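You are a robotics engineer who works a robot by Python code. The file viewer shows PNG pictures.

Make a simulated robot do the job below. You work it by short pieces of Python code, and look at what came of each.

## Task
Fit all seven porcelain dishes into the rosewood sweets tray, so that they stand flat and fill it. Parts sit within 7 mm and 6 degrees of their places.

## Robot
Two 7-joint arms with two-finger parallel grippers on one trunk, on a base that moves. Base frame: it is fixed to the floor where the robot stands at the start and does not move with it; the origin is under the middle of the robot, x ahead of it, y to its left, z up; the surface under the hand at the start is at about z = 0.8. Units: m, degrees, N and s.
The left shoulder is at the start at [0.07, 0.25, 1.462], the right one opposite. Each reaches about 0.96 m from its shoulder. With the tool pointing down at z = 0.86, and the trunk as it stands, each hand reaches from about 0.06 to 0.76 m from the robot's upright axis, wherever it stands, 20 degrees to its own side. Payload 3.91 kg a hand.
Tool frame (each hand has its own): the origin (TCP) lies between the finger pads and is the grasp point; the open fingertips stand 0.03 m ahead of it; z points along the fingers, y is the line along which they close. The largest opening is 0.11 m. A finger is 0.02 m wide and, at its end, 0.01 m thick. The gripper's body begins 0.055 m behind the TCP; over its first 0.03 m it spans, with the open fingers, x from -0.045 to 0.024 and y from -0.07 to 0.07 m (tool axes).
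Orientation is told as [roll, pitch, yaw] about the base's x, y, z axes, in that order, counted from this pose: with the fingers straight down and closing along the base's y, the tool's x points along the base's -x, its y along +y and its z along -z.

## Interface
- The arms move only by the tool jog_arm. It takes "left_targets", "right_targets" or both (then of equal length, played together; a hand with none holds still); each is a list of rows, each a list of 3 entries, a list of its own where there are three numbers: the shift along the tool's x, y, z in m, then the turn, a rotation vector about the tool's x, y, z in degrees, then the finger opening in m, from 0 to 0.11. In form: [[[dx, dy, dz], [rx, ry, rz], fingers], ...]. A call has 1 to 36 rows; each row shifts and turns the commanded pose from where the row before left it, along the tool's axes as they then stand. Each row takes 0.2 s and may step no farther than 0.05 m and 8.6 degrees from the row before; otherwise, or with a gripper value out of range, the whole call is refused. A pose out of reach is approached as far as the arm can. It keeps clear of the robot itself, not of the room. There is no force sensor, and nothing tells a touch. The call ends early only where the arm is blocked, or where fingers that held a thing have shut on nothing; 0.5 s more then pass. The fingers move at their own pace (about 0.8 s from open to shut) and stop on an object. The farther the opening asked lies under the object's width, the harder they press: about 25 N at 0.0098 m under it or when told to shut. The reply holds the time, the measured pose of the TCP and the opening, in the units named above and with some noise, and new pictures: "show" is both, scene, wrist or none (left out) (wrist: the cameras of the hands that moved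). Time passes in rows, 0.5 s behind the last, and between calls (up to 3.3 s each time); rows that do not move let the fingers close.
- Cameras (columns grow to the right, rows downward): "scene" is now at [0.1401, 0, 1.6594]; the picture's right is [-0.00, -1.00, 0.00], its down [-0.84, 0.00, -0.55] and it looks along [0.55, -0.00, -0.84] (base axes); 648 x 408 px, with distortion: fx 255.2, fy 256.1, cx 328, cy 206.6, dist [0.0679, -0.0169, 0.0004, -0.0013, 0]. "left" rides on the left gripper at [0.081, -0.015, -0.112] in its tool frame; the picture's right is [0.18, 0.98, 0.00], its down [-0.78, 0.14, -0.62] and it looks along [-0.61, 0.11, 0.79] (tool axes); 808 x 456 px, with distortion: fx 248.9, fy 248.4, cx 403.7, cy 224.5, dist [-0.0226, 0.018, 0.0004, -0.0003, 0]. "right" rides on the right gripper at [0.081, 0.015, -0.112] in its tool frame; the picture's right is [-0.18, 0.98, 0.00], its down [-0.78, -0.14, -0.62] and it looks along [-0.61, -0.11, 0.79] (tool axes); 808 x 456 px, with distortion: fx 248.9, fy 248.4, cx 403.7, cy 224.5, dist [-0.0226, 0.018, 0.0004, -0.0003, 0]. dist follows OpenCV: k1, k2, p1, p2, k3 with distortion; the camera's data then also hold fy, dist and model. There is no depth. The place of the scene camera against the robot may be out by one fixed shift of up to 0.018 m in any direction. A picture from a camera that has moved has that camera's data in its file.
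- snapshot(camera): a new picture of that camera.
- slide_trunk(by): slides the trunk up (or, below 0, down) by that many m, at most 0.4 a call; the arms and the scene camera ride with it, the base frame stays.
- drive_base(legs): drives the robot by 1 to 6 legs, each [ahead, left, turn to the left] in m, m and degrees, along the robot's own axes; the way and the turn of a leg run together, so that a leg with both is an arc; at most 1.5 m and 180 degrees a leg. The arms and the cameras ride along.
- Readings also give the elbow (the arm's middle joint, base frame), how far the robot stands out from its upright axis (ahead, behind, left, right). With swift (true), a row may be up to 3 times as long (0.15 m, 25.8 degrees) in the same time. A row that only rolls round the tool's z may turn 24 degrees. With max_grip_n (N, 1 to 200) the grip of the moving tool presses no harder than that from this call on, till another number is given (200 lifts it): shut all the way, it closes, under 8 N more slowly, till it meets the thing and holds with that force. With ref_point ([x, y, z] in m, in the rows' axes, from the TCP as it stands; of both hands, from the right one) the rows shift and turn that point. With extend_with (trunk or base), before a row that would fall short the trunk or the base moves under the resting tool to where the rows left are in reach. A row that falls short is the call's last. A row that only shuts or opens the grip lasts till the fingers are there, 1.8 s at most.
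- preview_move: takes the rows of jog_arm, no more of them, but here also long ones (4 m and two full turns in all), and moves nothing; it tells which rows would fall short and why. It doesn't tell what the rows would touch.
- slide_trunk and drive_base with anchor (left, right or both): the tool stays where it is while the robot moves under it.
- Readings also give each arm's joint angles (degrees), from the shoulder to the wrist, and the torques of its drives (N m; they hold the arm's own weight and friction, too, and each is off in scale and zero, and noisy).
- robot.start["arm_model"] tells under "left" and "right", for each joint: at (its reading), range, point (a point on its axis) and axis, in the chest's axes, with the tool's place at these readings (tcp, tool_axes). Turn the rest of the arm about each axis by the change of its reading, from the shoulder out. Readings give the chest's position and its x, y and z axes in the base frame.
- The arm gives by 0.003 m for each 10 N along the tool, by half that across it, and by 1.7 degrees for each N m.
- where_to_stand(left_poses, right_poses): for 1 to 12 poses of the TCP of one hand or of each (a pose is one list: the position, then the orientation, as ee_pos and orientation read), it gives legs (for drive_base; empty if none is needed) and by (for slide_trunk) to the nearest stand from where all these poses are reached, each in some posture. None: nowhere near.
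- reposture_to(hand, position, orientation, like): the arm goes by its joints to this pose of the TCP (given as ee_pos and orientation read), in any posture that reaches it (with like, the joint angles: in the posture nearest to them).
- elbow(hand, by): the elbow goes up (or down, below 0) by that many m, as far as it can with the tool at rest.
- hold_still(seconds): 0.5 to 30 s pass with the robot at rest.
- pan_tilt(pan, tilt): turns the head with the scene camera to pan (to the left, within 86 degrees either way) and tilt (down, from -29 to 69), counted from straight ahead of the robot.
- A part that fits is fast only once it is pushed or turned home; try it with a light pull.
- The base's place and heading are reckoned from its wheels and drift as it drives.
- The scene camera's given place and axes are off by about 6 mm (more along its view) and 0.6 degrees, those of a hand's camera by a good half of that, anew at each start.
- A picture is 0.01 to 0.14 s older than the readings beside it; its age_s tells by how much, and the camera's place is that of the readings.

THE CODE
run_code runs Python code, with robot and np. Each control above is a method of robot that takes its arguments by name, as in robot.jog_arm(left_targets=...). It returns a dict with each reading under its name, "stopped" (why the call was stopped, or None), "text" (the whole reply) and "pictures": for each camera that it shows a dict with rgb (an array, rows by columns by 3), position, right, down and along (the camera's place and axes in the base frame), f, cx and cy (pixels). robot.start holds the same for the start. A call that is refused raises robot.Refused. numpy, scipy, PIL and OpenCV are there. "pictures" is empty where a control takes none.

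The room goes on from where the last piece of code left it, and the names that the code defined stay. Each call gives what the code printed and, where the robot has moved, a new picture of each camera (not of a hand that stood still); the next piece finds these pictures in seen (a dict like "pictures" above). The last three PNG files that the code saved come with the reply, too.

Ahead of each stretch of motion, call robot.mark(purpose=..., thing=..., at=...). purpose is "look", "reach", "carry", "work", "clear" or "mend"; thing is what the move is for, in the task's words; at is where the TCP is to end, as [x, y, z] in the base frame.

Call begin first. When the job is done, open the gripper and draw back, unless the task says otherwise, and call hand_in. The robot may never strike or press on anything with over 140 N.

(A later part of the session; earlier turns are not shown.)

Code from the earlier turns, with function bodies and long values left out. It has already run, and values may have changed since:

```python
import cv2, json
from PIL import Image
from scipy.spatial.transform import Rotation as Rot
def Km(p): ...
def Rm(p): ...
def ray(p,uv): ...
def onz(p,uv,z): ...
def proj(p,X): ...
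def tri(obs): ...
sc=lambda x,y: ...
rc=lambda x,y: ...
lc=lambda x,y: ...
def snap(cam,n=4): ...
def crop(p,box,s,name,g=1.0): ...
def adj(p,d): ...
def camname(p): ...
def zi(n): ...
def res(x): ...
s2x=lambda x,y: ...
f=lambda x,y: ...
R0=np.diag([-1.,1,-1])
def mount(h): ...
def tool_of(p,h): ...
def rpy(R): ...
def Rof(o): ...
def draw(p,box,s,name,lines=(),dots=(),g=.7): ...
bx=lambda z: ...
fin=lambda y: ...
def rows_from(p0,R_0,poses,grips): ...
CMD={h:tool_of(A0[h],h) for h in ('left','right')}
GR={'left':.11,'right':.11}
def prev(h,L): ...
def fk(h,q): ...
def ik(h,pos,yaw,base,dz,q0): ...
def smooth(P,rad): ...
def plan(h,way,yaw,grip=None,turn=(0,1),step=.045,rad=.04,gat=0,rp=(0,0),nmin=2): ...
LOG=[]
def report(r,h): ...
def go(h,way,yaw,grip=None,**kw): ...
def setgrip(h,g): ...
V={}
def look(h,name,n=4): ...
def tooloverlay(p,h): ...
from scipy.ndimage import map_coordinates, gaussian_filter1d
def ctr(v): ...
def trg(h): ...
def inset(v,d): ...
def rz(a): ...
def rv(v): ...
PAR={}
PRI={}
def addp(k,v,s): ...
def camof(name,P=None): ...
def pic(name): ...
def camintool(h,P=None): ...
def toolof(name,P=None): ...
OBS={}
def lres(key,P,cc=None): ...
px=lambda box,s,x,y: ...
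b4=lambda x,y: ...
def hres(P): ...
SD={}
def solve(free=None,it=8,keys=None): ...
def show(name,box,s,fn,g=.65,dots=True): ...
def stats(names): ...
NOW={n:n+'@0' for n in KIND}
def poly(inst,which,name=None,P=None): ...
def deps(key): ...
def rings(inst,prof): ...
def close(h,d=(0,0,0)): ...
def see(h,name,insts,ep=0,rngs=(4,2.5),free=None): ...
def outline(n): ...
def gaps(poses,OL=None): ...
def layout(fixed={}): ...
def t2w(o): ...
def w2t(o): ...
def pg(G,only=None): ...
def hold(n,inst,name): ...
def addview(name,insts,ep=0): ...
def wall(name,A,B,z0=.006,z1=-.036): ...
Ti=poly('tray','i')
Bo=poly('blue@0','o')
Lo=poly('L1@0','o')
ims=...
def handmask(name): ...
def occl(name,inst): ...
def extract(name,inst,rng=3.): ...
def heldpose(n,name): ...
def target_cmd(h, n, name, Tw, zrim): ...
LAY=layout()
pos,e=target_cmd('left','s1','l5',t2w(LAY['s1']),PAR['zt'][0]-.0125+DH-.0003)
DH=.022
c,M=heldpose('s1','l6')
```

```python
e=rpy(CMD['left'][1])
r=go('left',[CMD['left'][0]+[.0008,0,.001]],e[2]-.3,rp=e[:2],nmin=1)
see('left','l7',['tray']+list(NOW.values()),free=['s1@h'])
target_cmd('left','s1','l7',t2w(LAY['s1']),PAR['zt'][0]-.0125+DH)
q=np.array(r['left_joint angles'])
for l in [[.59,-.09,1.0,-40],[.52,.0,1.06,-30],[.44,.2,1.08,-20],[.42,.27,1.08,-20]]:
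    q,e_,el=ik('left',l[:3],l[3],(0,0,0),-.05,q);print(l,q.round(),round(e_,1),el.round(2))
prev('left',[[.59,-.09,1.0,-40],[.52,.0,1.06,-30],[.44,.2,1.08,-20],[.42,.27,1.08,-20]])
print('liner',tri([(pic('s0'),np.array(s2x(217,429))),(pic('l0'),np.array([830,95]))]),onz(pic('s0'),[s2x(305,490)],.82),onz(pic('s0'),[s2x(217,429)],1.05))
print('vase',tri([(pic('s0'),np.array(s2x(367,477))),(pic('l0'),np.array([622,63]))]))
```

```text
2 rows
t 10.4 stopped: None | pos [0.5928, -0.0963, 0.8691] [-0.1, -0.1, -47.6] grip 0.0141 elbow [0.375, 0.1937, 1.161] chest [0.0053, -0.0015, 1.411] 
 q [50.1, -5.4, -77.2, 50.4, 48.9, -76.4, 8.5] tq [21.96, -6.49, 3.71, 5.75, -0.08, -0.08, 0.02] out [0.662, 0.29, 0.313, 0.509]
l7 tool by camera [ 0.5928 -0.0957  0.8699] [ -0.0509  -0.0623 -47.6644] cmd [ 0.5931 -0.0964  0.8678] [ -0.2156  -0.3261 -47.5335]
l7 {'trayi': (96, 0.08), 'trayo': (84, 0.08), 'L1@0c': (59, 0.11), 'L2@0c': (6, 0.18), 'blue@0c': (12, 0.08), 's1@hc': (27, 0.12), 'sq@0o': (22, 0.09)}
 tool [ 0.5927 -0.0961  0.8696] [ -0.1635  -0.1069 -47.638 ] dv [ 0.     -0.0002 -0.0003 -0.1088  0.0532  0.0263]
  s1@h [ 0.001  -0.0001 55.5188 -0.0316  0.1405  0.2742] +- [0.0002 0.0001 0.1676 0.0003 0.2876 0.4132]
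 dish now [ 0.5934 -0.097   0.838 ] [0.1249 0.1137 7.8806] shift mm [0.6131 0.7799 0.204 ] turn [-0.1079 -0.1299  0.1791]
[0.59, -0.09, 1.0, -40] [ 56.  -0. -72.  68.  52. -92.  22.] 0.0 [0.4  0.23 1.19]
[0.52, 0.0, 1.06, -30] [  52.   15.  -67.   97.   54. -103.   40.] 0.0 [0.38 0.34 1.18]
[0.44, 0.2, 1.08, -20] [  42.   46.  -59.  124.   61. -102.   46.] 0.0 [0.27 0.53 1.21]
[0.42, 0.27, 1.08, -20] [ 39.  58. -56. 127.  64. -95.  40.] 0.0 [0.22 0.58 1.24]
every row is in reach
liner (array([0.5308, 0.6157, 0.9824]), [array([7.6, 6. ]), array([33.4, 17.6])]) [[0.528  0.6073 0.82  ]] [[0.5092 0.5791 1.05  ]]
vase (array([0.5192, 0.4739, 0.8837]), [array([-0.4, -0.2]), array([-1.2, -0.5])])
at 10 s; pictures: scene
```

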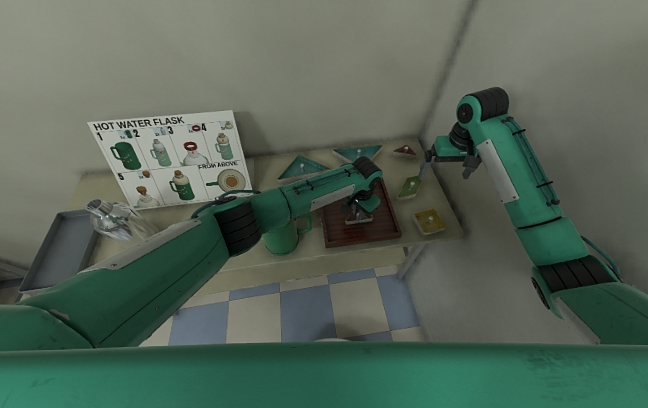

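```python
robot.mark(purpose='clear',thing='small triangular porcelain dish (left)',at=[.42,.22,1.11])
r=setgrip('left',.036)
c,M=heldpose('s1','l7');addp('s1@t',[c[0],c[1],7.9],[.01,.01,10]);NOW['s1']='s1@t'
see('left','l8',['tray']+list(NOW.values()),free=['s1@t'])
p0=CMD['left'][0]
if r['left_grip_width']>.025:
    r=go('left',[p0+[0,0,.08],[.52,-.01,1.09],[.42,.22,1.11]],-25,turn=(.2,1),rad=.05)
    V['s3']=snap('scene');addview('s3',['tray']+list(NOW.values()))
    see('right','r3',['tray']+list(NOW.values()),free=['s1@t'])
```

```text
t 11.0 stopped: None | pos [0.592, -0.0963, 0.8686] [-0.1, 0.0, -47.6] grip 0.0356 elbow [0.375, 0.1937, 1.161] chest [0.0061, -0.0023, 1.4109] 
 q [50.0, -5.4, -77.2, 50.5, 48.9, -76.5, 8.6] tq [22.17, -7.9, 3.79, 5.78, -0.23, 0.15, 0.04] out [0.662, 0.29, 0.313, 0.509]
l8 tool by camera [ 0.5916 -0.0966  0.8693] [ -0.1587   0.0713 -47.5883] cmd [ 0.5931 -0.0964  0.8678] [ -0.2156  -0.3261 -47.5335]
l8 {'trayi': (96, 0.08), 'trayo': (82, 0.08), 'L1@0c': (58, 0.11), 'L2@0c': (7, 0.22), 'blue@0c': (12, 0.04), 's1@tc': (27, 0.14), 'sq@0o': (22, 0.19)}
 tool [ 0.5919 -0.0961  0.8692] [ -0.1966   0.0138 -47.6455] dv [ 0.0004  0.0007 -0.0001 -0.068  -0.0108 -0.0572]
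  s1@t [ 0.5928 -0.0971  7.5956] +- [0.0002 0.0003 0.4513]
13 rows
t 14.1 stopped: None | pos [0.4194, 0.2216, 1.1107] [0.3, 0.0, -25.1] grip 0.0356 elbow [0.2731, 0.5601, 1.2673] chest [0.0044, 0.0004, 1.4123] 
 q [51.9, 53.6, -66.5, 130.0, 67.6, -97.3, 45.2] tq [15.32, 4.24, 6.06, 3.75, -0.13, -0.1, 0.03] out [0.662, 0.29, 0.639, 0.508]
r3 tool by camera [ 0.6094 -0.3193  1.0473] [-0.1003  0.1614  0.1233] cmd [ 0.6101 -0.3178  1.0464] [-0.0858  0.1363  0.0217]
r3 {'trayi': (101, 0.14), 'trayo': (60, 0.06), 'L1@0c': (104, 0.1), 'blue@0c': (43, 0.08), 's1@tc': (49, 0.25), 'sq@0o': (64, 0.13), 'par@0c': (71, 0.06)}
 tool [ 0.6098 -0.3178  1.0472] [-0.0461  0.1463 -0.0056] dv [ 0.0004  0.0016 -0.0001  0.0542 -0.0151 -0.1291]
  s1@t [ 0.5929 -0.0967  7.8816] +- [0.0001 0.0002 0.2266]
at 14 s; pictures: scene, left
```

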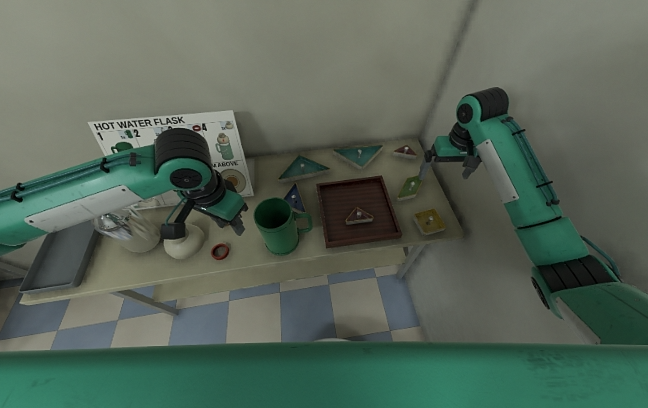

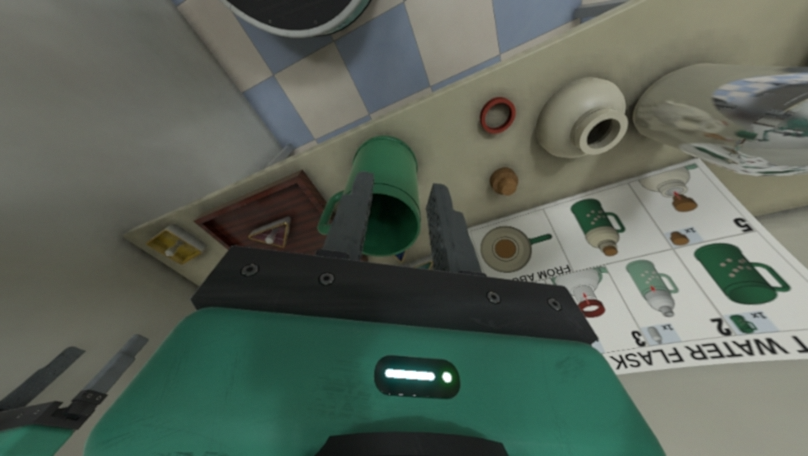

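```python
robot.mark(purpose='reach',thing='large triangular porcelain dish (far)',at=[.864,-.042,1.047])
leg=rz(-5)[:2,:2]@[.208,.165]
r=robot.drive_base(legs=[[float(leg[0]),float(leg[1]),10]]);LOG.append(r);print(r['text'])
b=r['robot x, y, heading']
for h in CMD: CMD[h]=(rz(b[2])@CMD[h][0]+[b[0],b[1],0],rz(b[2])@CMD[h][1])
addp('ep1',[0,0,0],[.02,.02,2])
look('right','r4');addview('r4',['tray']+list(NOW.values()),1)
V['s4']=snap('scene');addview('s4',['tray']+list(NOW.values()),1)
show('r4',(0,0,808,300),2,'a.png');show('s4',(300,150,600,360),4,'b.png')
```

```text
clock: 16.6
left_ee_pos: [0.5804, 0.4587, 1.1111]
left_orientation: [0.2, -0.1, -14.8]
left_grip_width: 0.0356
left_joint angles: [51.9, 53.6, -66.5, 130.0, 67.7, -97.4, 45.2]
left_joint torques: [14.1, 4.36, 6.05, 3.96, -0.24, 0.0, -0.01]
left_elbow: [0.3759, 0.7671, 1.2651]
right_ee_pos: [0.8629, -0.0383, 1.0478]
right_orientation: [-0.2, 0.1, 10.3]
right_grip_width: 0.1101
right_joint angles: [31.5, 27.3, -20.2, 91.5, 36.1, -112.0, 20.1]
right_joint torques: [24.72, 5.39, 3.25, 4.06, 0.08, -0.18, -0.1]
right_elbow: [0.5532, -0.2072, 1.1154]
trunk travel left (down, up): [-0.847, 0.093]
robot x, y, heading: [0.2073, 0.1653, 10.0]
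stands out: [0.661, 0.29, 0.639, 0.508]
chest position: [0.2115, 0.1674, 1.4112]
chest axes: [[0.9838, 0.1794, -0.0034], [-0.1794, 0.9838, -0.0001], [0.0033, 0.0007, 1.0]]
head pan, tilt: [0.0, 56.6]
r4 tool by camera [ 0.8638 -0.0378  1.0471] [ 0.008   0.2502 10.2951] cmd [ 0.8634 -0.0418  1.0464] [-0.0858  0.1363 10.0217]
at 17 s; pictures: scene, right, left, a.png, b.png
```

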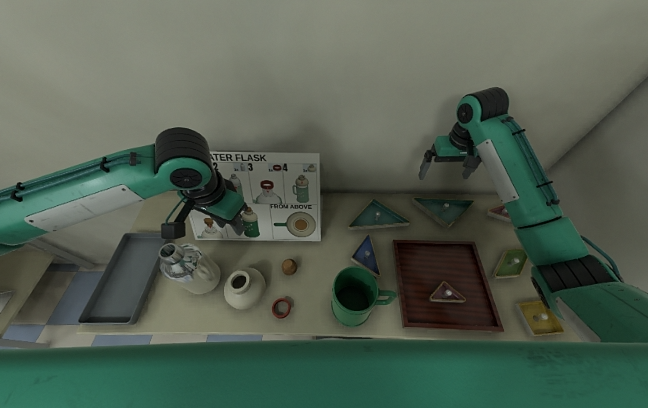

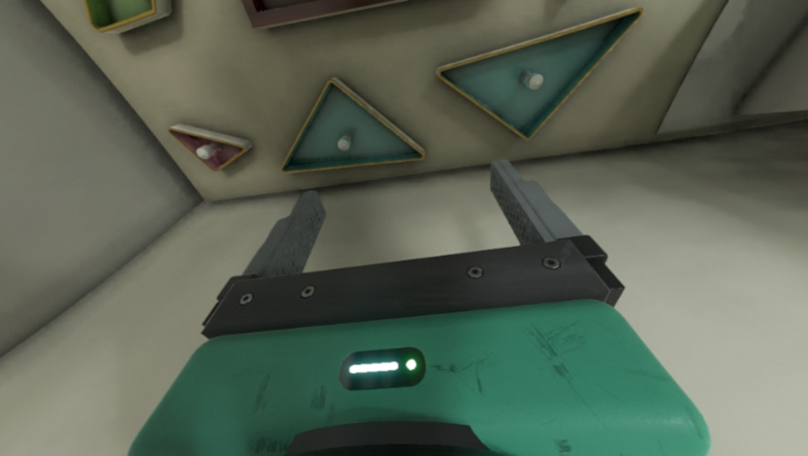

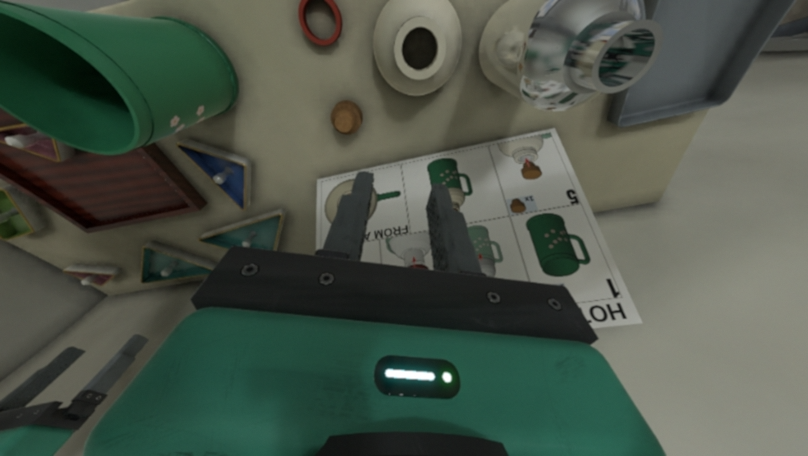

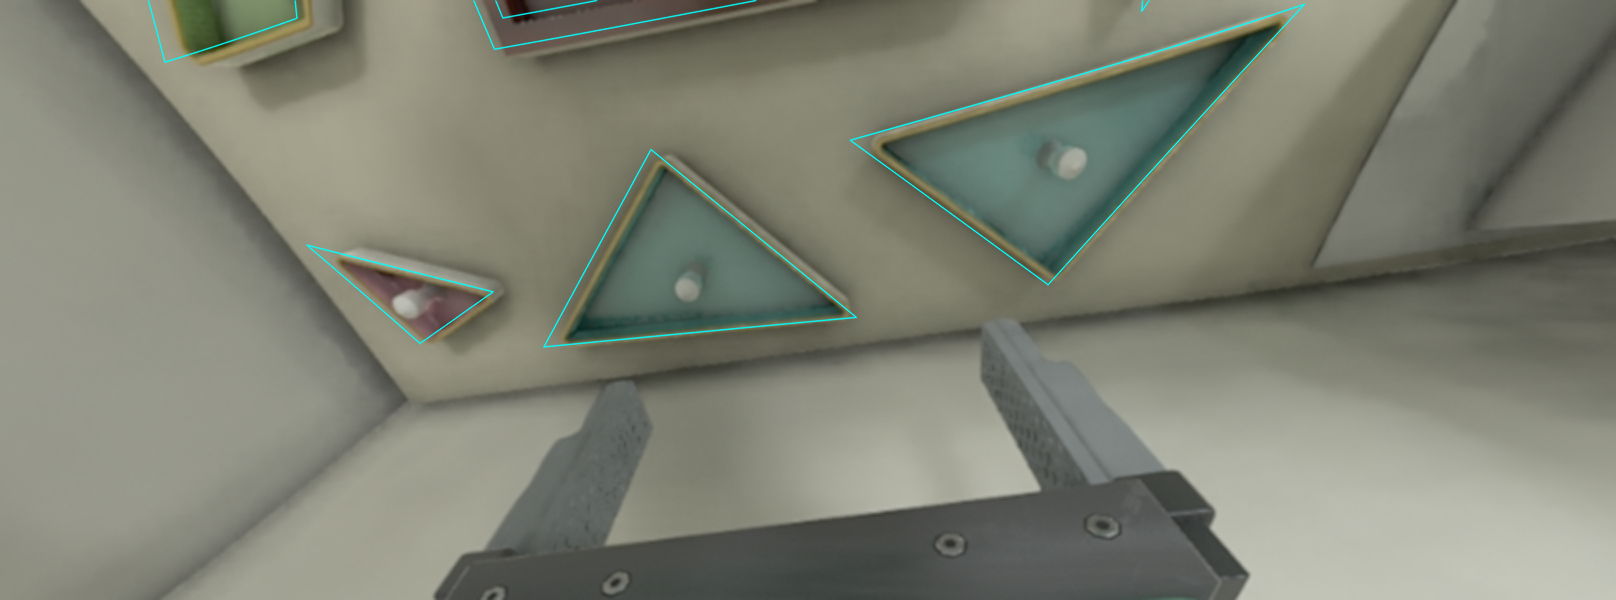

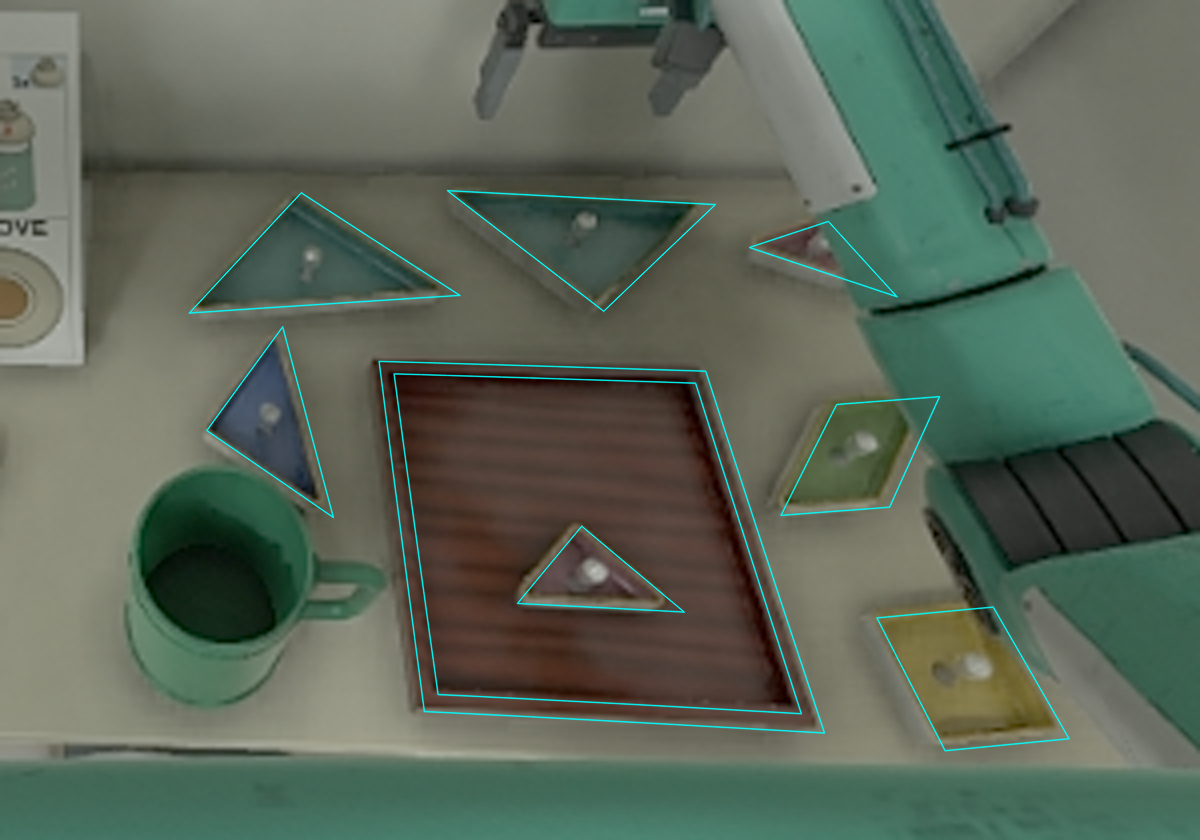

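```python
look('right','r4');addview('r4',['tray']+list(NOW.values()),1)
look('left','l9');addview('l9',['tray']+list(NOW.values()),1)
PAR['ep1'][:]=[0,-.005,0]
for rng in (6,4,2.5):
    for n in ('r4','l9'):
        for i in V[n]['insts']: extract(n,i,rng)
    solve(free=['ep1','vr4','vl9'],it=5)
solve(it=3)
for n in ('r4','l9'):
    for i in V[n]['insts']: extract(n,i,2.)
solve(it=3)
def summary():
    print({k:round(float(PAR[k][0]*1000),2) for k in PAR if len(PAR[k])==1})
    for k in ['mleft','mright','ep1','tray']+list(NOW.values()): print(k,PAR[k])
summary();stats(['r4','l9']);print(PAR['vr4'],PAR['vl9'])
t,R=toolof('r4');print(t,rpy(R));CMD['right']=(t,R)
print('table back edge',onz(pic('r4'),[[207,201],[400,178],[600,150]],.802))
o=PAR['L2@0']
if np.median(np.abs(lres(('r4','L2@0','c'),PAR)))<.3 and len(OBS[('r4','L2@0','c')][0])>60:
    robot.mark(purpose='reach',thing='large triangular porcelain dish (far)',at=[float(o[0]),float(o[1]),.854])
    r=go('right',[[o[0]-.003,o[1]+.005,.94],[o[0],o[1],.88]],8,.036,turn=(0,.7),step=.04)
    see('right','r5',['tray']+list(NOW.values()),1,free=['L2@0'])
    show('r5',(200,0,620,280),3,'a.png')
```

```text
r4 tool by camera [ 0.8638 -0.0378  1.0471] [ 0.008   0.2502 10.2951] cmd [ 0.8634 -0.0418  1.0464] [-0.0858  0.1363 10.0217]
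l9 tool by camera [0.5781 0.4596 1.111 ] [  0.2442  -0.0314 -14.7466] cmd [0.5827 0.4549 1.11  ] [  0.   0. -15.]
{'zr': 823.77, 'zt': 828.99, 'ti': 116.8, 'to': 127.42, 'tf': 14.97, 'dL': 2.29, 'dM': 2.27, 'dS': 2.49, 'dQ': 2.27, 'dP': 2.57}
mleft [ 0.001  -0.0018  0.001  -0.5266  0.291  -0.0516]
mright [ 0.0003  0.0006  0.001  -0.1079  0.156  -0.0325]
ep1 [ 0.0006 -0.0004 -0.4367]
tray [ 0.6331 -0.0917  8.1844]
L1@0 [ 0.8266  0.1078 14.122 ]
L2@0 [  0.8991  -0.1221 185.6635]
blue@0 [  0.6772   0.1318 108.1726]
s1@t [ 0.5929 -0.0971  7.8844]
s2@0 [  0.9097  -0.3127 -15.5823]
sq@0 [ 0.5801 -0.3382 16.0528]
par@0 [  0.7296  -0.3049 -29.9195]
r4 {'trayi': (7, 0.13), 'trayo': (3, 0.5), 'L1@0c': (106, 0.17), 'L2@0c': (106, 0.2), 's2@0c': (44, 0.11), 'par@0c': (19, 0.12)}
l9 {'trayi': (83, 0.11), 'trayo': (36, 0.05), 'L1@0c': (64, 0.06), 'L2@0c': (50, 0.29), 'blue@0c': (54, 0.2), 's1@tc': (12, 0.07), 's2@0c': (34, 0.23), 'par@0c': (36, 0.05)}
[-0.0005 -0.0005  0.0013  0.0353 -0.0137  0.0994] [ 0.0005  0.0005 -0.0001 -0.0359 -0.0112 -0.0139]
[ 0.8629 -0.0435  1.0485] [0.0403 0.2304 9.9579]
table back edge [[ 1.0084 -0.3785  0.802 ]
 [ 0.967  -0.0486  0.802 ]
 [ 0.9215  0.2501  0.802 ]]
7 rows
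t 18.9 stopped: None | pos [0.8997, -0.1154, 0.8786] [-0.1, -0.3, 8.5] grip 0.0358 elbow [0.5408, -0.2181, 1.114] chest [0.2114, 0.167, 1.4108] 
 q [29.5, 28.8, -24.2, 65.3, 35.7, -85.7, 9.2] tq [25.16, 7.55, 2.66, 4.39, 0.04, -0.18, -0.11] out [0.677, 0.29, 0.639, 0.515]
r5 tool by camera [ 0.9013 -0.1151  0.8774] [-0.0786 -0.2579  8.3799] cmd [ 0.8991 -0.1221  0.88  ] [0. 0. 8.]
r5 {'L1@0c': (27, 0.16), 'L2@0c': (90, 0.48), 's2@0c': (43, 0.29)}
 tool [ 0.8988 -0.1208  0.8791] [-0.0157 -0.307   7.9149] dv [-0.0015 -0.      0.0017  0.0693 -0.0394 -0.028 ]
  L2@0 [  0.8994  -0.1221 185.6581] +- [0.0001 0.0001 0.0642]
at 19 s; pictures: scene, right, a.png
```

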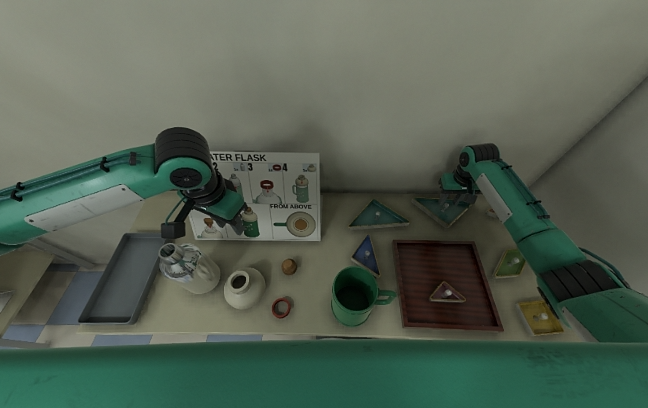

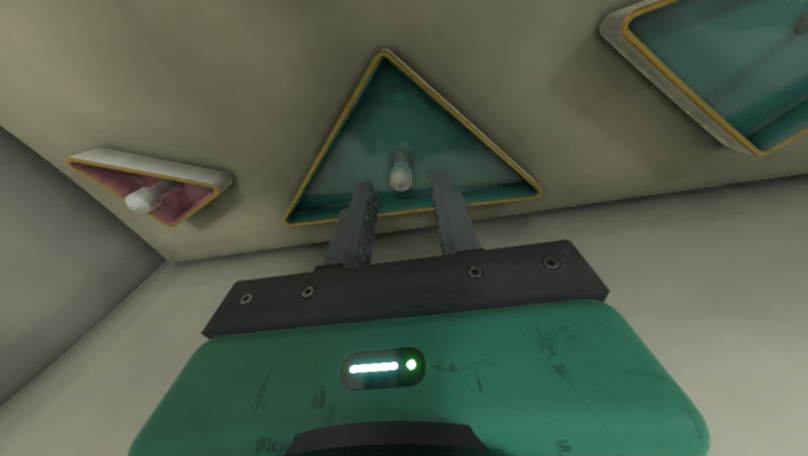

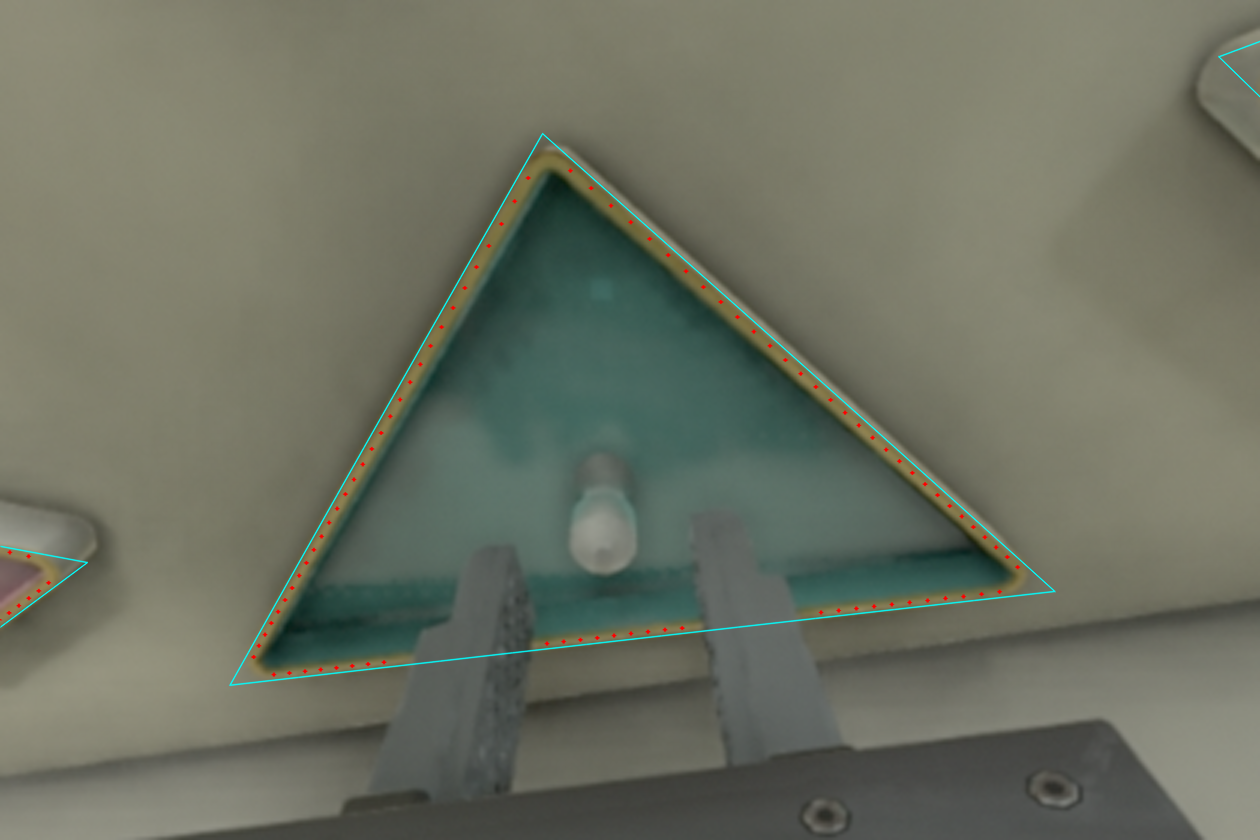

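```python
solve(it=3);summary();stats(['r5']);print(toolof('r5')[0])
cnt=[5]
def nv(): cnt[0]+=1;return 'r%d'%cnt[0]
def lv(): return 'r%d'%cnt[0]
def grasp(n,z):
    t,R=toolof(lv());o=PAR[n+'@0'];err=(t-CMD['right'][0])*.6;e=rpy(CMD['right'][1])
    poses,g=plan('right',[np.r_[o[:2],z]-err],e[2],.03,step=.02)
    r=robot.jog_arm(right_targets=rows_from(*CMD['right'],poses+[poses[-1]],g+[0.]));CMD['right']=poses[-1];GR['right']=0.;LOG.append(r);report(r,'right')
    addp(n+'@1',o,[.01,.01,10]);NOW[n]=n+'@1'
    see('right',nv(),['tray']+list(NOW.values()),1,free=[n+'@1']);hold(n,n+'@1',lv());NOW[n]=n+'@h'
grasp('L2',.8525)
show(lv(),(200,0,620,280),3,'a.png')
```

```text
{'zr': 823.57, 'zt': 828.81, 'ti': 116.86, 'to': 127.49, 'tf': 14.99, 'dL': 2.37, 'dM': 2.27, 'dS': 2.47, 'dQ': 2.24, 'dP': 2.55}
mleft [ 0.001  -0.0018  0.0009 -0.538   0.3003 -0.062 ]
mright [ 0.0003  0.0006  0.0009 -0.1453  0.1642 -0.0396]
ep1 [-0.     -0.0001 -0.4649]
tray [ 0.6331 -0.0917  8.1975]
L1@0 [ 0.8268  0.1078 14.141 ]
L2@0 [  0.8995  -0.1223 185.6466]
blue@0 [  0.6773   0.1319 108.1839]
s1@t [ 0.5929 -0.0972  7.8851]
s2@0 [  0.91    -0.3135 -15.6635]
sq@0 [ 0.5802 -0.3383 16.0642]
par@0 [  0.7297  -0.3051 -29.9163]
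r5 {'L1@0c': (27, 0.1), 'L2@0c': (90, 0.27), 's2@0c': (43, 0.14)}
[ 0.8989 -0.121   0.8791]
t 20.3 stopped: None | pos [0.9015, -0.118, 0.8527] [-0.1, -0.2, 8.5] grip 0.0144 elbow [0.5424, -0.2053, 1.1084] chest [0.2114, 0.1671, 1.4108] 
 q [29.7, 27.5, -24.6, 60.7, 35.2, -82.2, 7.5] tq [25.11, 7.43, 2.53, 4.58, 0.0, -0.13, -0.11] out [0.677, 0.29, 0.639, 0.507]
r6 tool by camera [ 0.9011 -0.1172  0.8517] [ 0.1463 -0.0962  8.3541] cmd [ 0.8996 -0.123   0.8531] [0. 0. 8.]
r6 {'L1@0c': (26, 0.05), 'L2@1c': (92, 0.08), 's2@0c': (44, 0.07)}
 tool [ 0.8999 -0.1232  0.8532] [ 0.1263 -0.1552  7.8347] dv [ 0.0004 -0.0001  0.0014 -0.0112 -0.0612 -0.0546]
  L2@1 [  0.9003  -0.1233 185.4929] +- [0.0001 0.0002 0.0703]
held [  0.0003  -0.0002 177.6582  -0.0296  -0.1263   0.1552]
at 20 s; pictures: scene, right, a.png
```

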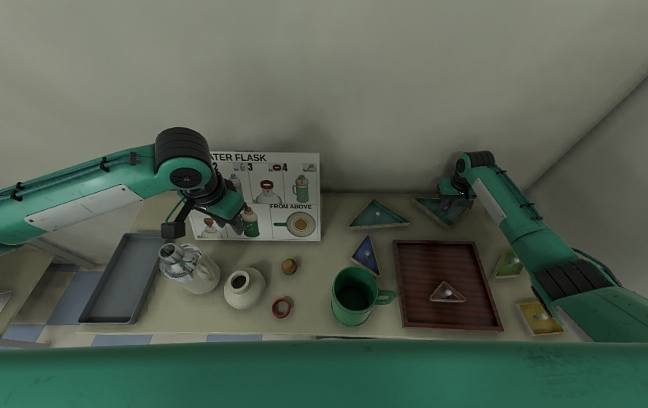

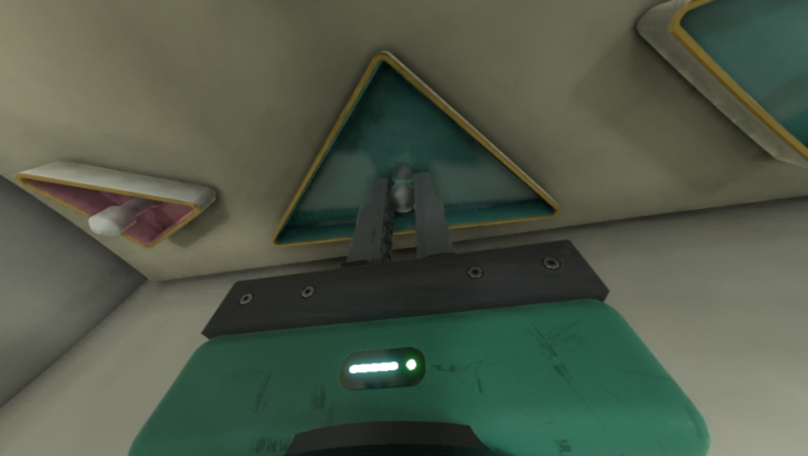

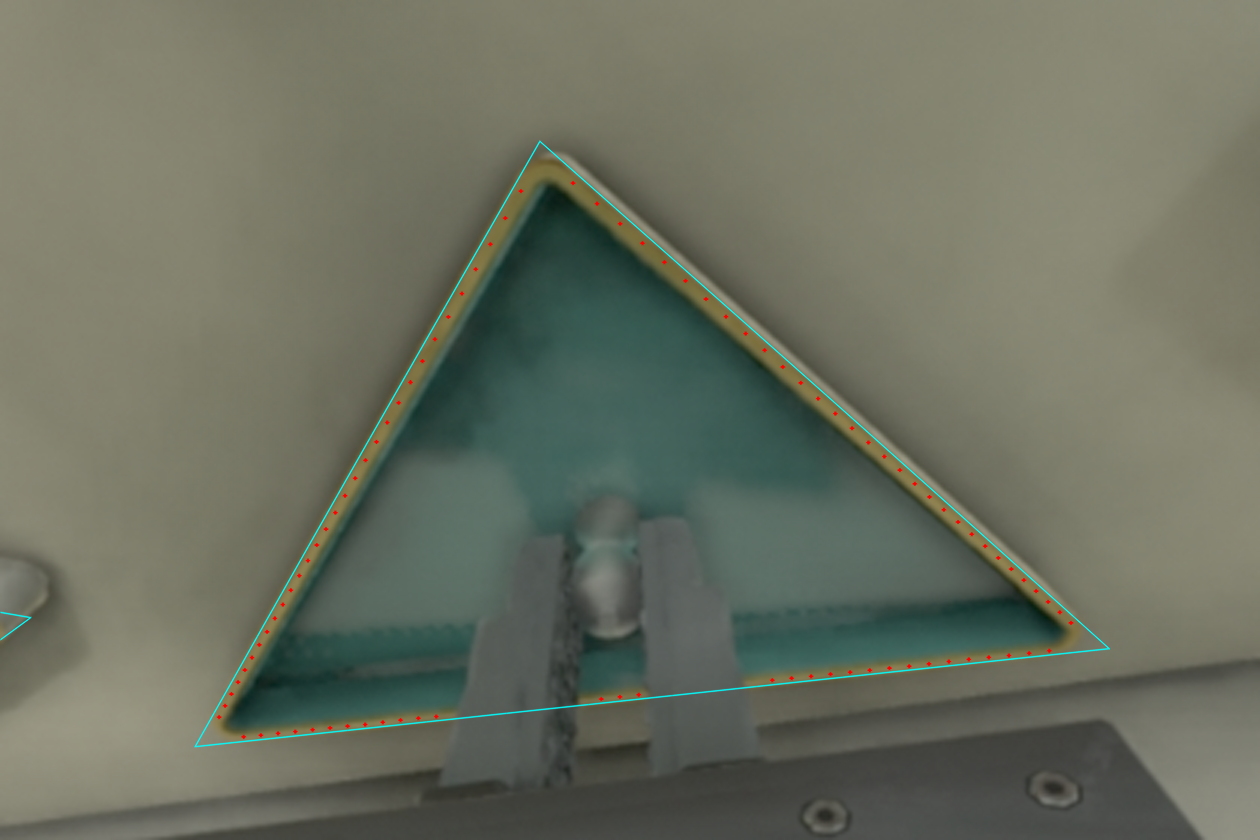

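```python
ZR=lambda:PAR['zr'][0]+PAR['tf'][0]
def placed(): return {n:w2t(PAR[i]) for n,i in NOW.items() if '@t' in i}
def aim(n):
    global LAY
    LAY=layout(placed());T=t2w(LAY[n]);yaw=(T[2]-PAR[n+'@h'][2]+180)%360-180
    return T[:2]-rz(yaw)[:2,:2]@PAR[n+'@h'][:2],yaw
def check(n,fr=()):
    see('right',nv(),['tray']+list(NOW.values()),1,free=[n+'@h']+list(fr))
    c,M=heldpose(n,lv());e=Rot.from_matrix(M).as_euler('xyz',degrees=True);o=w2t(np.r_[c[:2],e[2]])
    print(' off its place: mm',(o-LAY[n])[:2]*1000,'deg',(o[2]-LAY[n][2]+180)%360-180,'tilt',e[:2],'above floor mm',(c[2]-ZR())*1000)
    pg(gaps({**placed(),n:o}),n)
xy,yaw=aim('L2');pg(gaps(LAY));print(LAY['L2'],xy,yaw)
zf=ZR()-PAR['L2@h'][3];p0=CMD['right'][0]
robot.mark(purpose='carry',thing='large triangular porcelain dish (far)',at=[float(xy[0]),float(xy[1]),float(zf)])
r=go('right',[[p0[0],p0[1],.915],[xy[0],xy[1],.915],[xy[0],xy[1],zf+.018]],yaw,turn=(.2,.8),step=.035,rad=.03)
check('L2')
show(lv(),(0,0,808,300),2,'a.png')
```

```text
gaps mm {'s10-L1': (3.2, 2.8), 's11-sq': (2.4, 2.1), 's12-par': (1.4, 0.8), 'L21-L1': (1.6, 1.5), 'L20-sq': (1.8, 1.8), 'L20-s2': (2.2, 2.2), 'L22-wall': (1.3, 1.4), 'L11-par': (1.6, 1.6), 'L12-wall': (1.2, 1.5), 'blue2-sq': (1.8, 1.8), 'blue2-par': (1.7, 1.6), 'blue0-wall': (1.5, 1.4), 'blue1-wall': (1.5, 1.4), 'sq1-s2': (2.2, 2.2), 's22-wall': (2.0, 2.0), 'par0-wall': (1.0, 1.1)}
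[  0.0776  -0.0009 180.028 ] [ 0.7098 -0.0814] 10.567386609821227
10 rows
t 22.7 stopped: None | pos [0.7104, -0.0781, 0.8863] [0.1, -0.3, 11.0] grip 0.0144 elbow [0.3968, -0.2826, 1.0843] chest [0.2112, 0.1656, 1.4123] 
 q [3.1, 35.6, -21.4, 103.3, 34.1, -91.2, 24.4] tq [12.68, 8.13, 3.21, 5.45, -0.03, -0.17, -0.12] out [0.502, 0.29, 0.638, 0.562]
r7 tool by camera [ 0.7106 -0.0782  0.8874] [ 0.0998 -0.3713 10.9042] cmd [ 0.7098 -0.0814  0.8862] [ 0.      0.     10.5674]
r7 {'trayi': (51, 0.11), 'trayo': (50, 0.1), 'L1@0c': (42, 0.07), 'L2@hc': (92, 0.06), 'blue@0c': (53, 0.24), 's1@tc': (4, 0.4), 's2@0c': (18, 0.14), 'par@0c': (72, 0.14)}
 tool [ 0.7089 -0.0826  0.8861] [ 0.0598 -0.2433 10.5739] dv [ 0.0001 -0.0002 -0.0011 -0.0636  0.118   0.1344]
  L2@h [  0.0005  -0.0002 177.647   -0.0297  -0.0795   0.3975] +- [0.0001 0.0001 0.0677 0.0002 0.134  0.3477]
 off its place: mm [-0.629  -1.0345] deg -0.004488358924390923 tilt [ 0.026  -0.1532] above floor mm 17.81292860990591
  gaps mm {'L22-wall': (1.9, 2.0)}
at 23 s; pictures: scene, right, a.png
```

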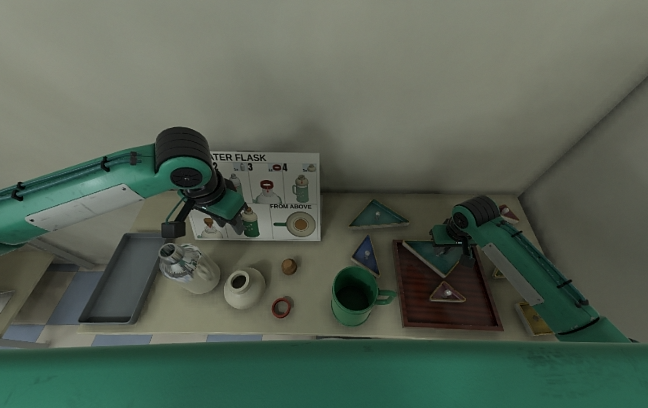

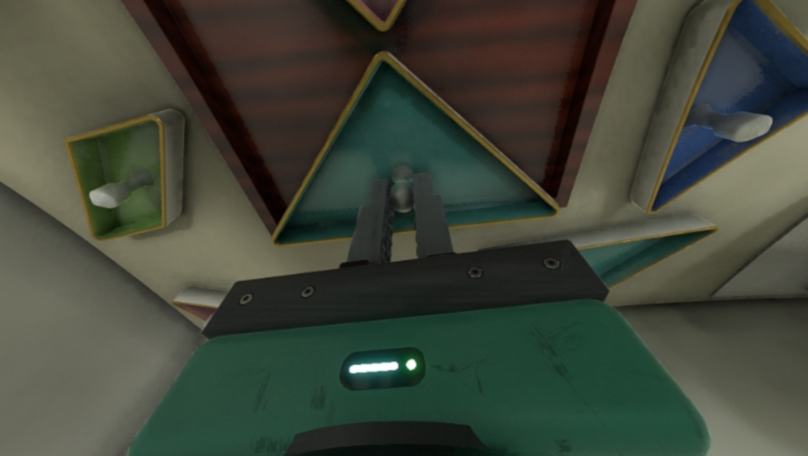

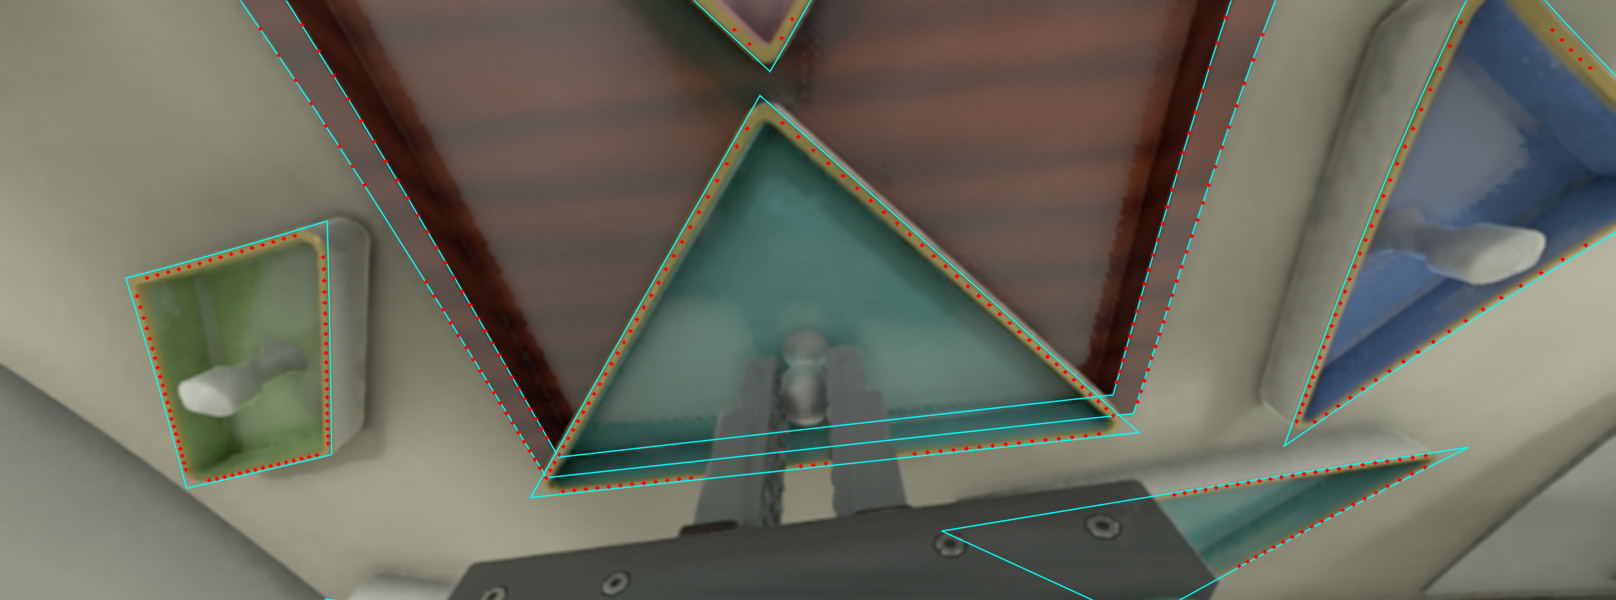

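```python
def lower(n,dz=.0002,via=None,nmin=4,gain=1.):
    pos,e=target_cmd('right',n,lv(),t2w(LAY[n]),ZR()+dz);p0=CMD['right'][0];e0=rpy(CMD['right'][1])
    pos[:2]=p0[:2]+gain*(pos[:2]-p0[:2])
    way=[pos] if via is None else [np.r_[pos[:2]+rz(PAR['tray'][2])[:2,:2]@np.array(via[:2]),pos[2]+via[2]],pos]
    return go('right',way,e[2],rp=e0[:2],nmin=nmin,step=.01,rad=.002,turn=(0,.35))
r=lower('L2')
check('L2')
show(lv(),(0,0,808,300),2,'a.png')
```

```text
dish now [ 0.7096 -0.0826  0.8564] [   0.026    -0.1532 -171.7789] shift mm [  0.3983   1.0888 -17.6148] turn [ 0.0476 -0.1479  0.0045]
4 rows
t 23.7 stopped: None | pos [0.7109, -0.0762, 0.8693] [0.1, -0.3, 11.0] grip 0.0144 elbow [0.3981, -0.2762, 1.0771] chest [0.2108, 0.1656, 1.4123] 
 q [3.2, 34.7, -22.3, 100.7, 33.1, -89.1, 23.7] tq [13.7, 8.0, 3.47, 4.74, -0.03, -0.09, -0.16] out [0.503, 0.29, 0.639, 0.556]
r8 tool by camera [ 0.7122 -0.0781  0.8672] [ 0.0605 -0.2188 11.0138] cmd [ 0.7102 -0.0803  0.8685] [ 0.      0.     10.5718]
r8 {'trayi': (50, 0.11), 'trayo': (84, 0.13), 'L1@0c': (42, 0.06), 'L2@hc': (92, 0.08), 'blue@0c': (43, 0.16), 's1@tc': (3, 0.22), 's2@0c': (18, 0.13), 'par@0c': (68, 0.16)}
 tool [ 0.7099 -0.0809  0.8685] [ 0.0617 -0.2345 10.5965] dv [-0.0009  0.0014  0.0012  0.0041 -0.0151  0.0476]
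  L2@h [  0.0006  -0.0002 177.6487  -0.0298  -0.0524   0.4859] +- [0.0001 0.0001 0.0497 0.0002 0.1005 0.3316]
 off its place: mm [0.5707 0.503 ] deg 0.01983887735514145 tilt [ 0.001  -0.2517] above floor mm 0.09030265185150377
  gaps mm {'L22-wall': (0.7, 0.9)}
at 24 s; pictures: scene, right, a.png
```

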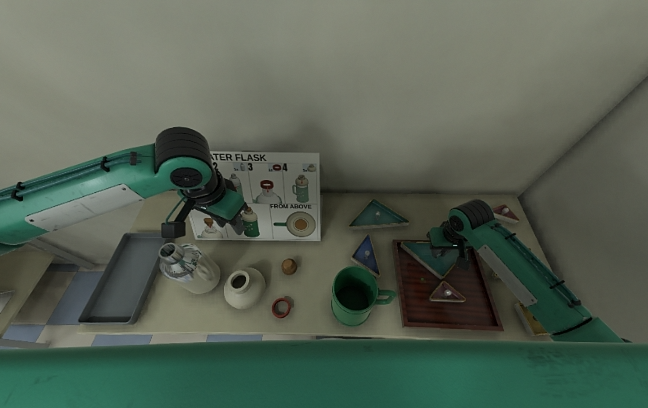

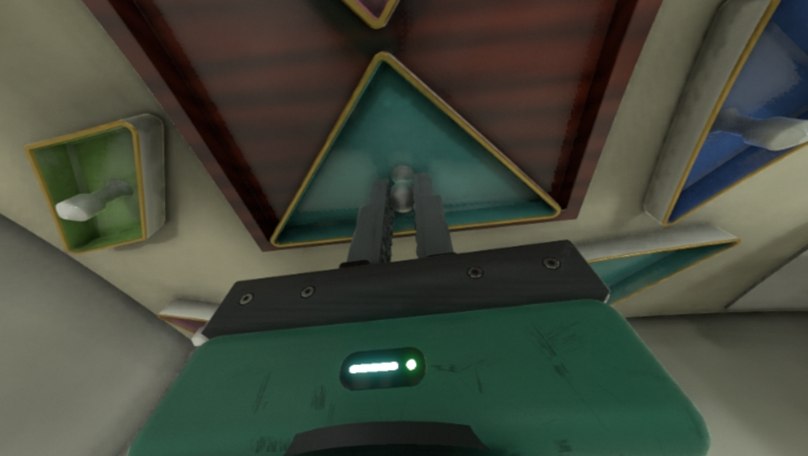

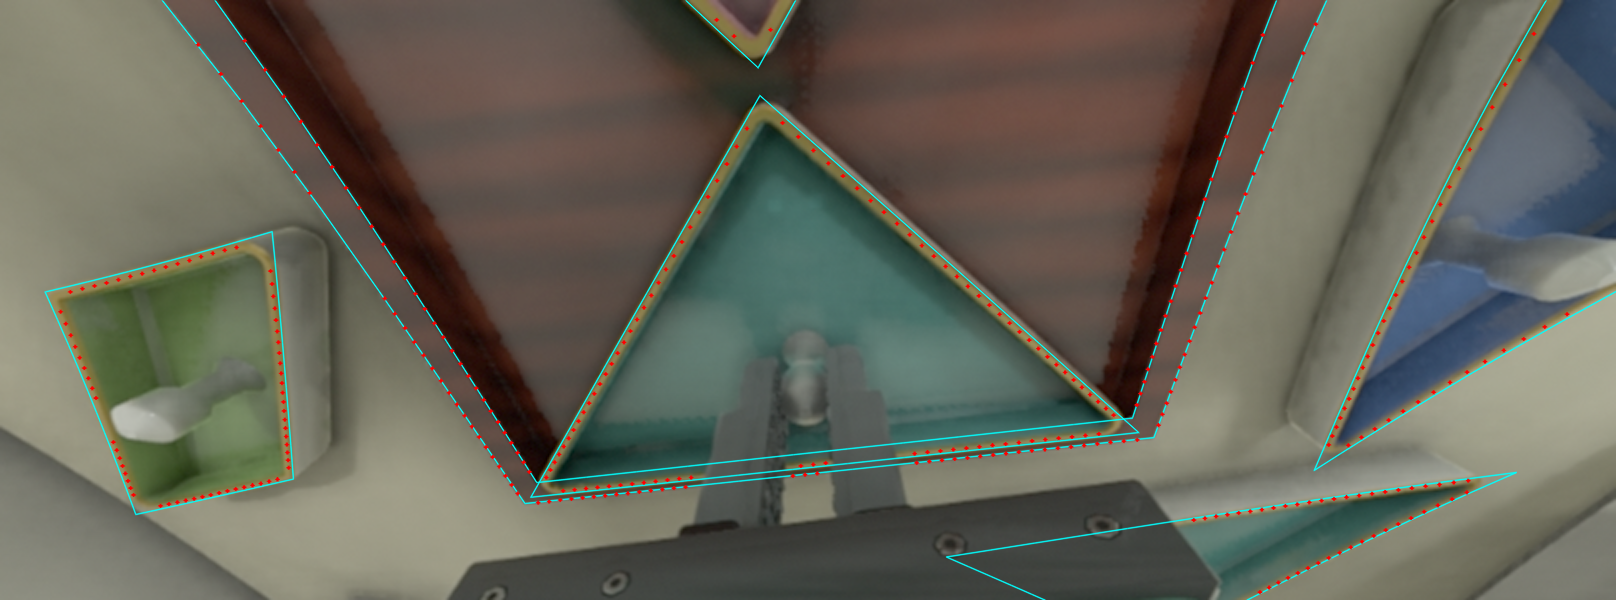

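```python
def release(n,thing):
    c,M=heldpose(n,lv());e=Rot.from_matrix(M).as_euler('xyz',degrees=True);T=t2w(LAY[n])
    robot.mark(purpose='clear',thing=thing,at=[float(v) for v in CMD['right'][0]])
    r=setgrip('right',.036)
    addp(n+'@t',[c[0],c[1],T[2]+(e[2]-T[2]+180)%360-180],[.01,.01,10]);NOW[n]=n+'@t'
    see('right',nv(),['tray']+list(NOW.values()),1,free=[n+'@t']);pg(gaps(placed()))
    assert r['right_grip_width']>.025
def reach(n,thing,yaw,mid=(),turn=(.2,.85),zt=.925):
    o=PAR[n+'@0'];p0=CMD['right'][0]
    robot.mark(purpose='reach',thing=thing,at=[float(o[0]),float(o[1]),.854])
    r=go('right',[[p0[0],p0[1],zt]]+list(mid)+[[o[0],o[1],zt],[o[0],o[1],.88]],yaw,turn=turn,step=.042,rad=.03)
    see('right',nv(),['tray']+list(NOW.values()),1,free=[n+'@0']);return r
release('L2','large triangular porcelain dish (far)')
r=reach('L1','large triangular porcelain dish (left)',0)
show(lv(),(0,0,808,300),2,'a.png')
```

```text
t 24.2 stopped: None | pos [0.7109, -0.076, 0.8696] [0.1, -0.2, 11.0] grip 0.0362 elbow [0.3981, -0.2762, 1.0771] chest [0.2111, 0.1673, 1.4112] 
 q [3.2, 34.7, -22.2, 100.7, 33.2, -89.1, 23.7] tq [12.72, 7.8, 2.77, 4.48, 0.03, -0.18, -0.18] out [0.503, 0.29, 0.639, 0.556]
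r9 tool by camera [ 0.7121 -0.078   0.8674] [ 0.0706 -0.1834 11.0207] cmd [ 0.7102 -0.0803  0.8685] [ 0.      0.     10.5718]
r9 {'trayi': (50, 0.13), 'trayo': (83, 0.14), 'L1@0c': (42, 0.05), 'L2@tc': (90, 0.16), 'blue@0c': (43, 0.17), 's1@tc': (3, 0.31), 's2@0c': (18, 0.11), 'par@0c': (68, 0.15)}
 tool [ 0.7098 -0.0807  0.8688] [ 0.0686 -0.2134 10.6082] dv [-0.0009  0.0014  0.0013  0.0038 -0.0299  0.0525]
  L2@t [  0.7105  -0.0808 188.2861] +- [0.0001 0.0001 0.0673]
  gaps mm {'L22-wall': (0.7, 1.0)}
9 rows
t 27.0 stopped: None | pos [0.8261, 0.1111, 0.8818] [-0.2, 0.1, 0.3] grip 0.0362 elbow [0.5242, -0.1055, 1.0678] chest [0.2105, 0.1674, 1.4113] 
 q [26.6, 12.1, -31.5, 76.2, 23.1, -93.8, 36.6] tq [23.8, -0.52, 1.57, 5.51, 0.09, -0.1, -0.19] out [0.652, 0.29, 0.64, 0.403]
r10 tool by camera [0.8262 0.1107 0.8815] [-0.0753  0.0979  0.3047] cmd [0.8268 0.1078 0.88  ] [0. 0. 0.]
r10 {'trayi': (37, 0.06), 'L1@0c': (88, 0.16), 'blue@0c': (6, 1.02), 's2@0c': (31, 0.07)}
 tool [0.8258 0.1067 0.8825] [-0.0926  0.0554 -0.0573] dv [-0.0005  0.0011  0.001  -0.0171 -0.0426  0.1029]
  L1@0 [ 0.8268  0.1078 14.1542] +- [0.     0.0001 0.0322]
at 27 s; pictures: scene, right, a.png
```

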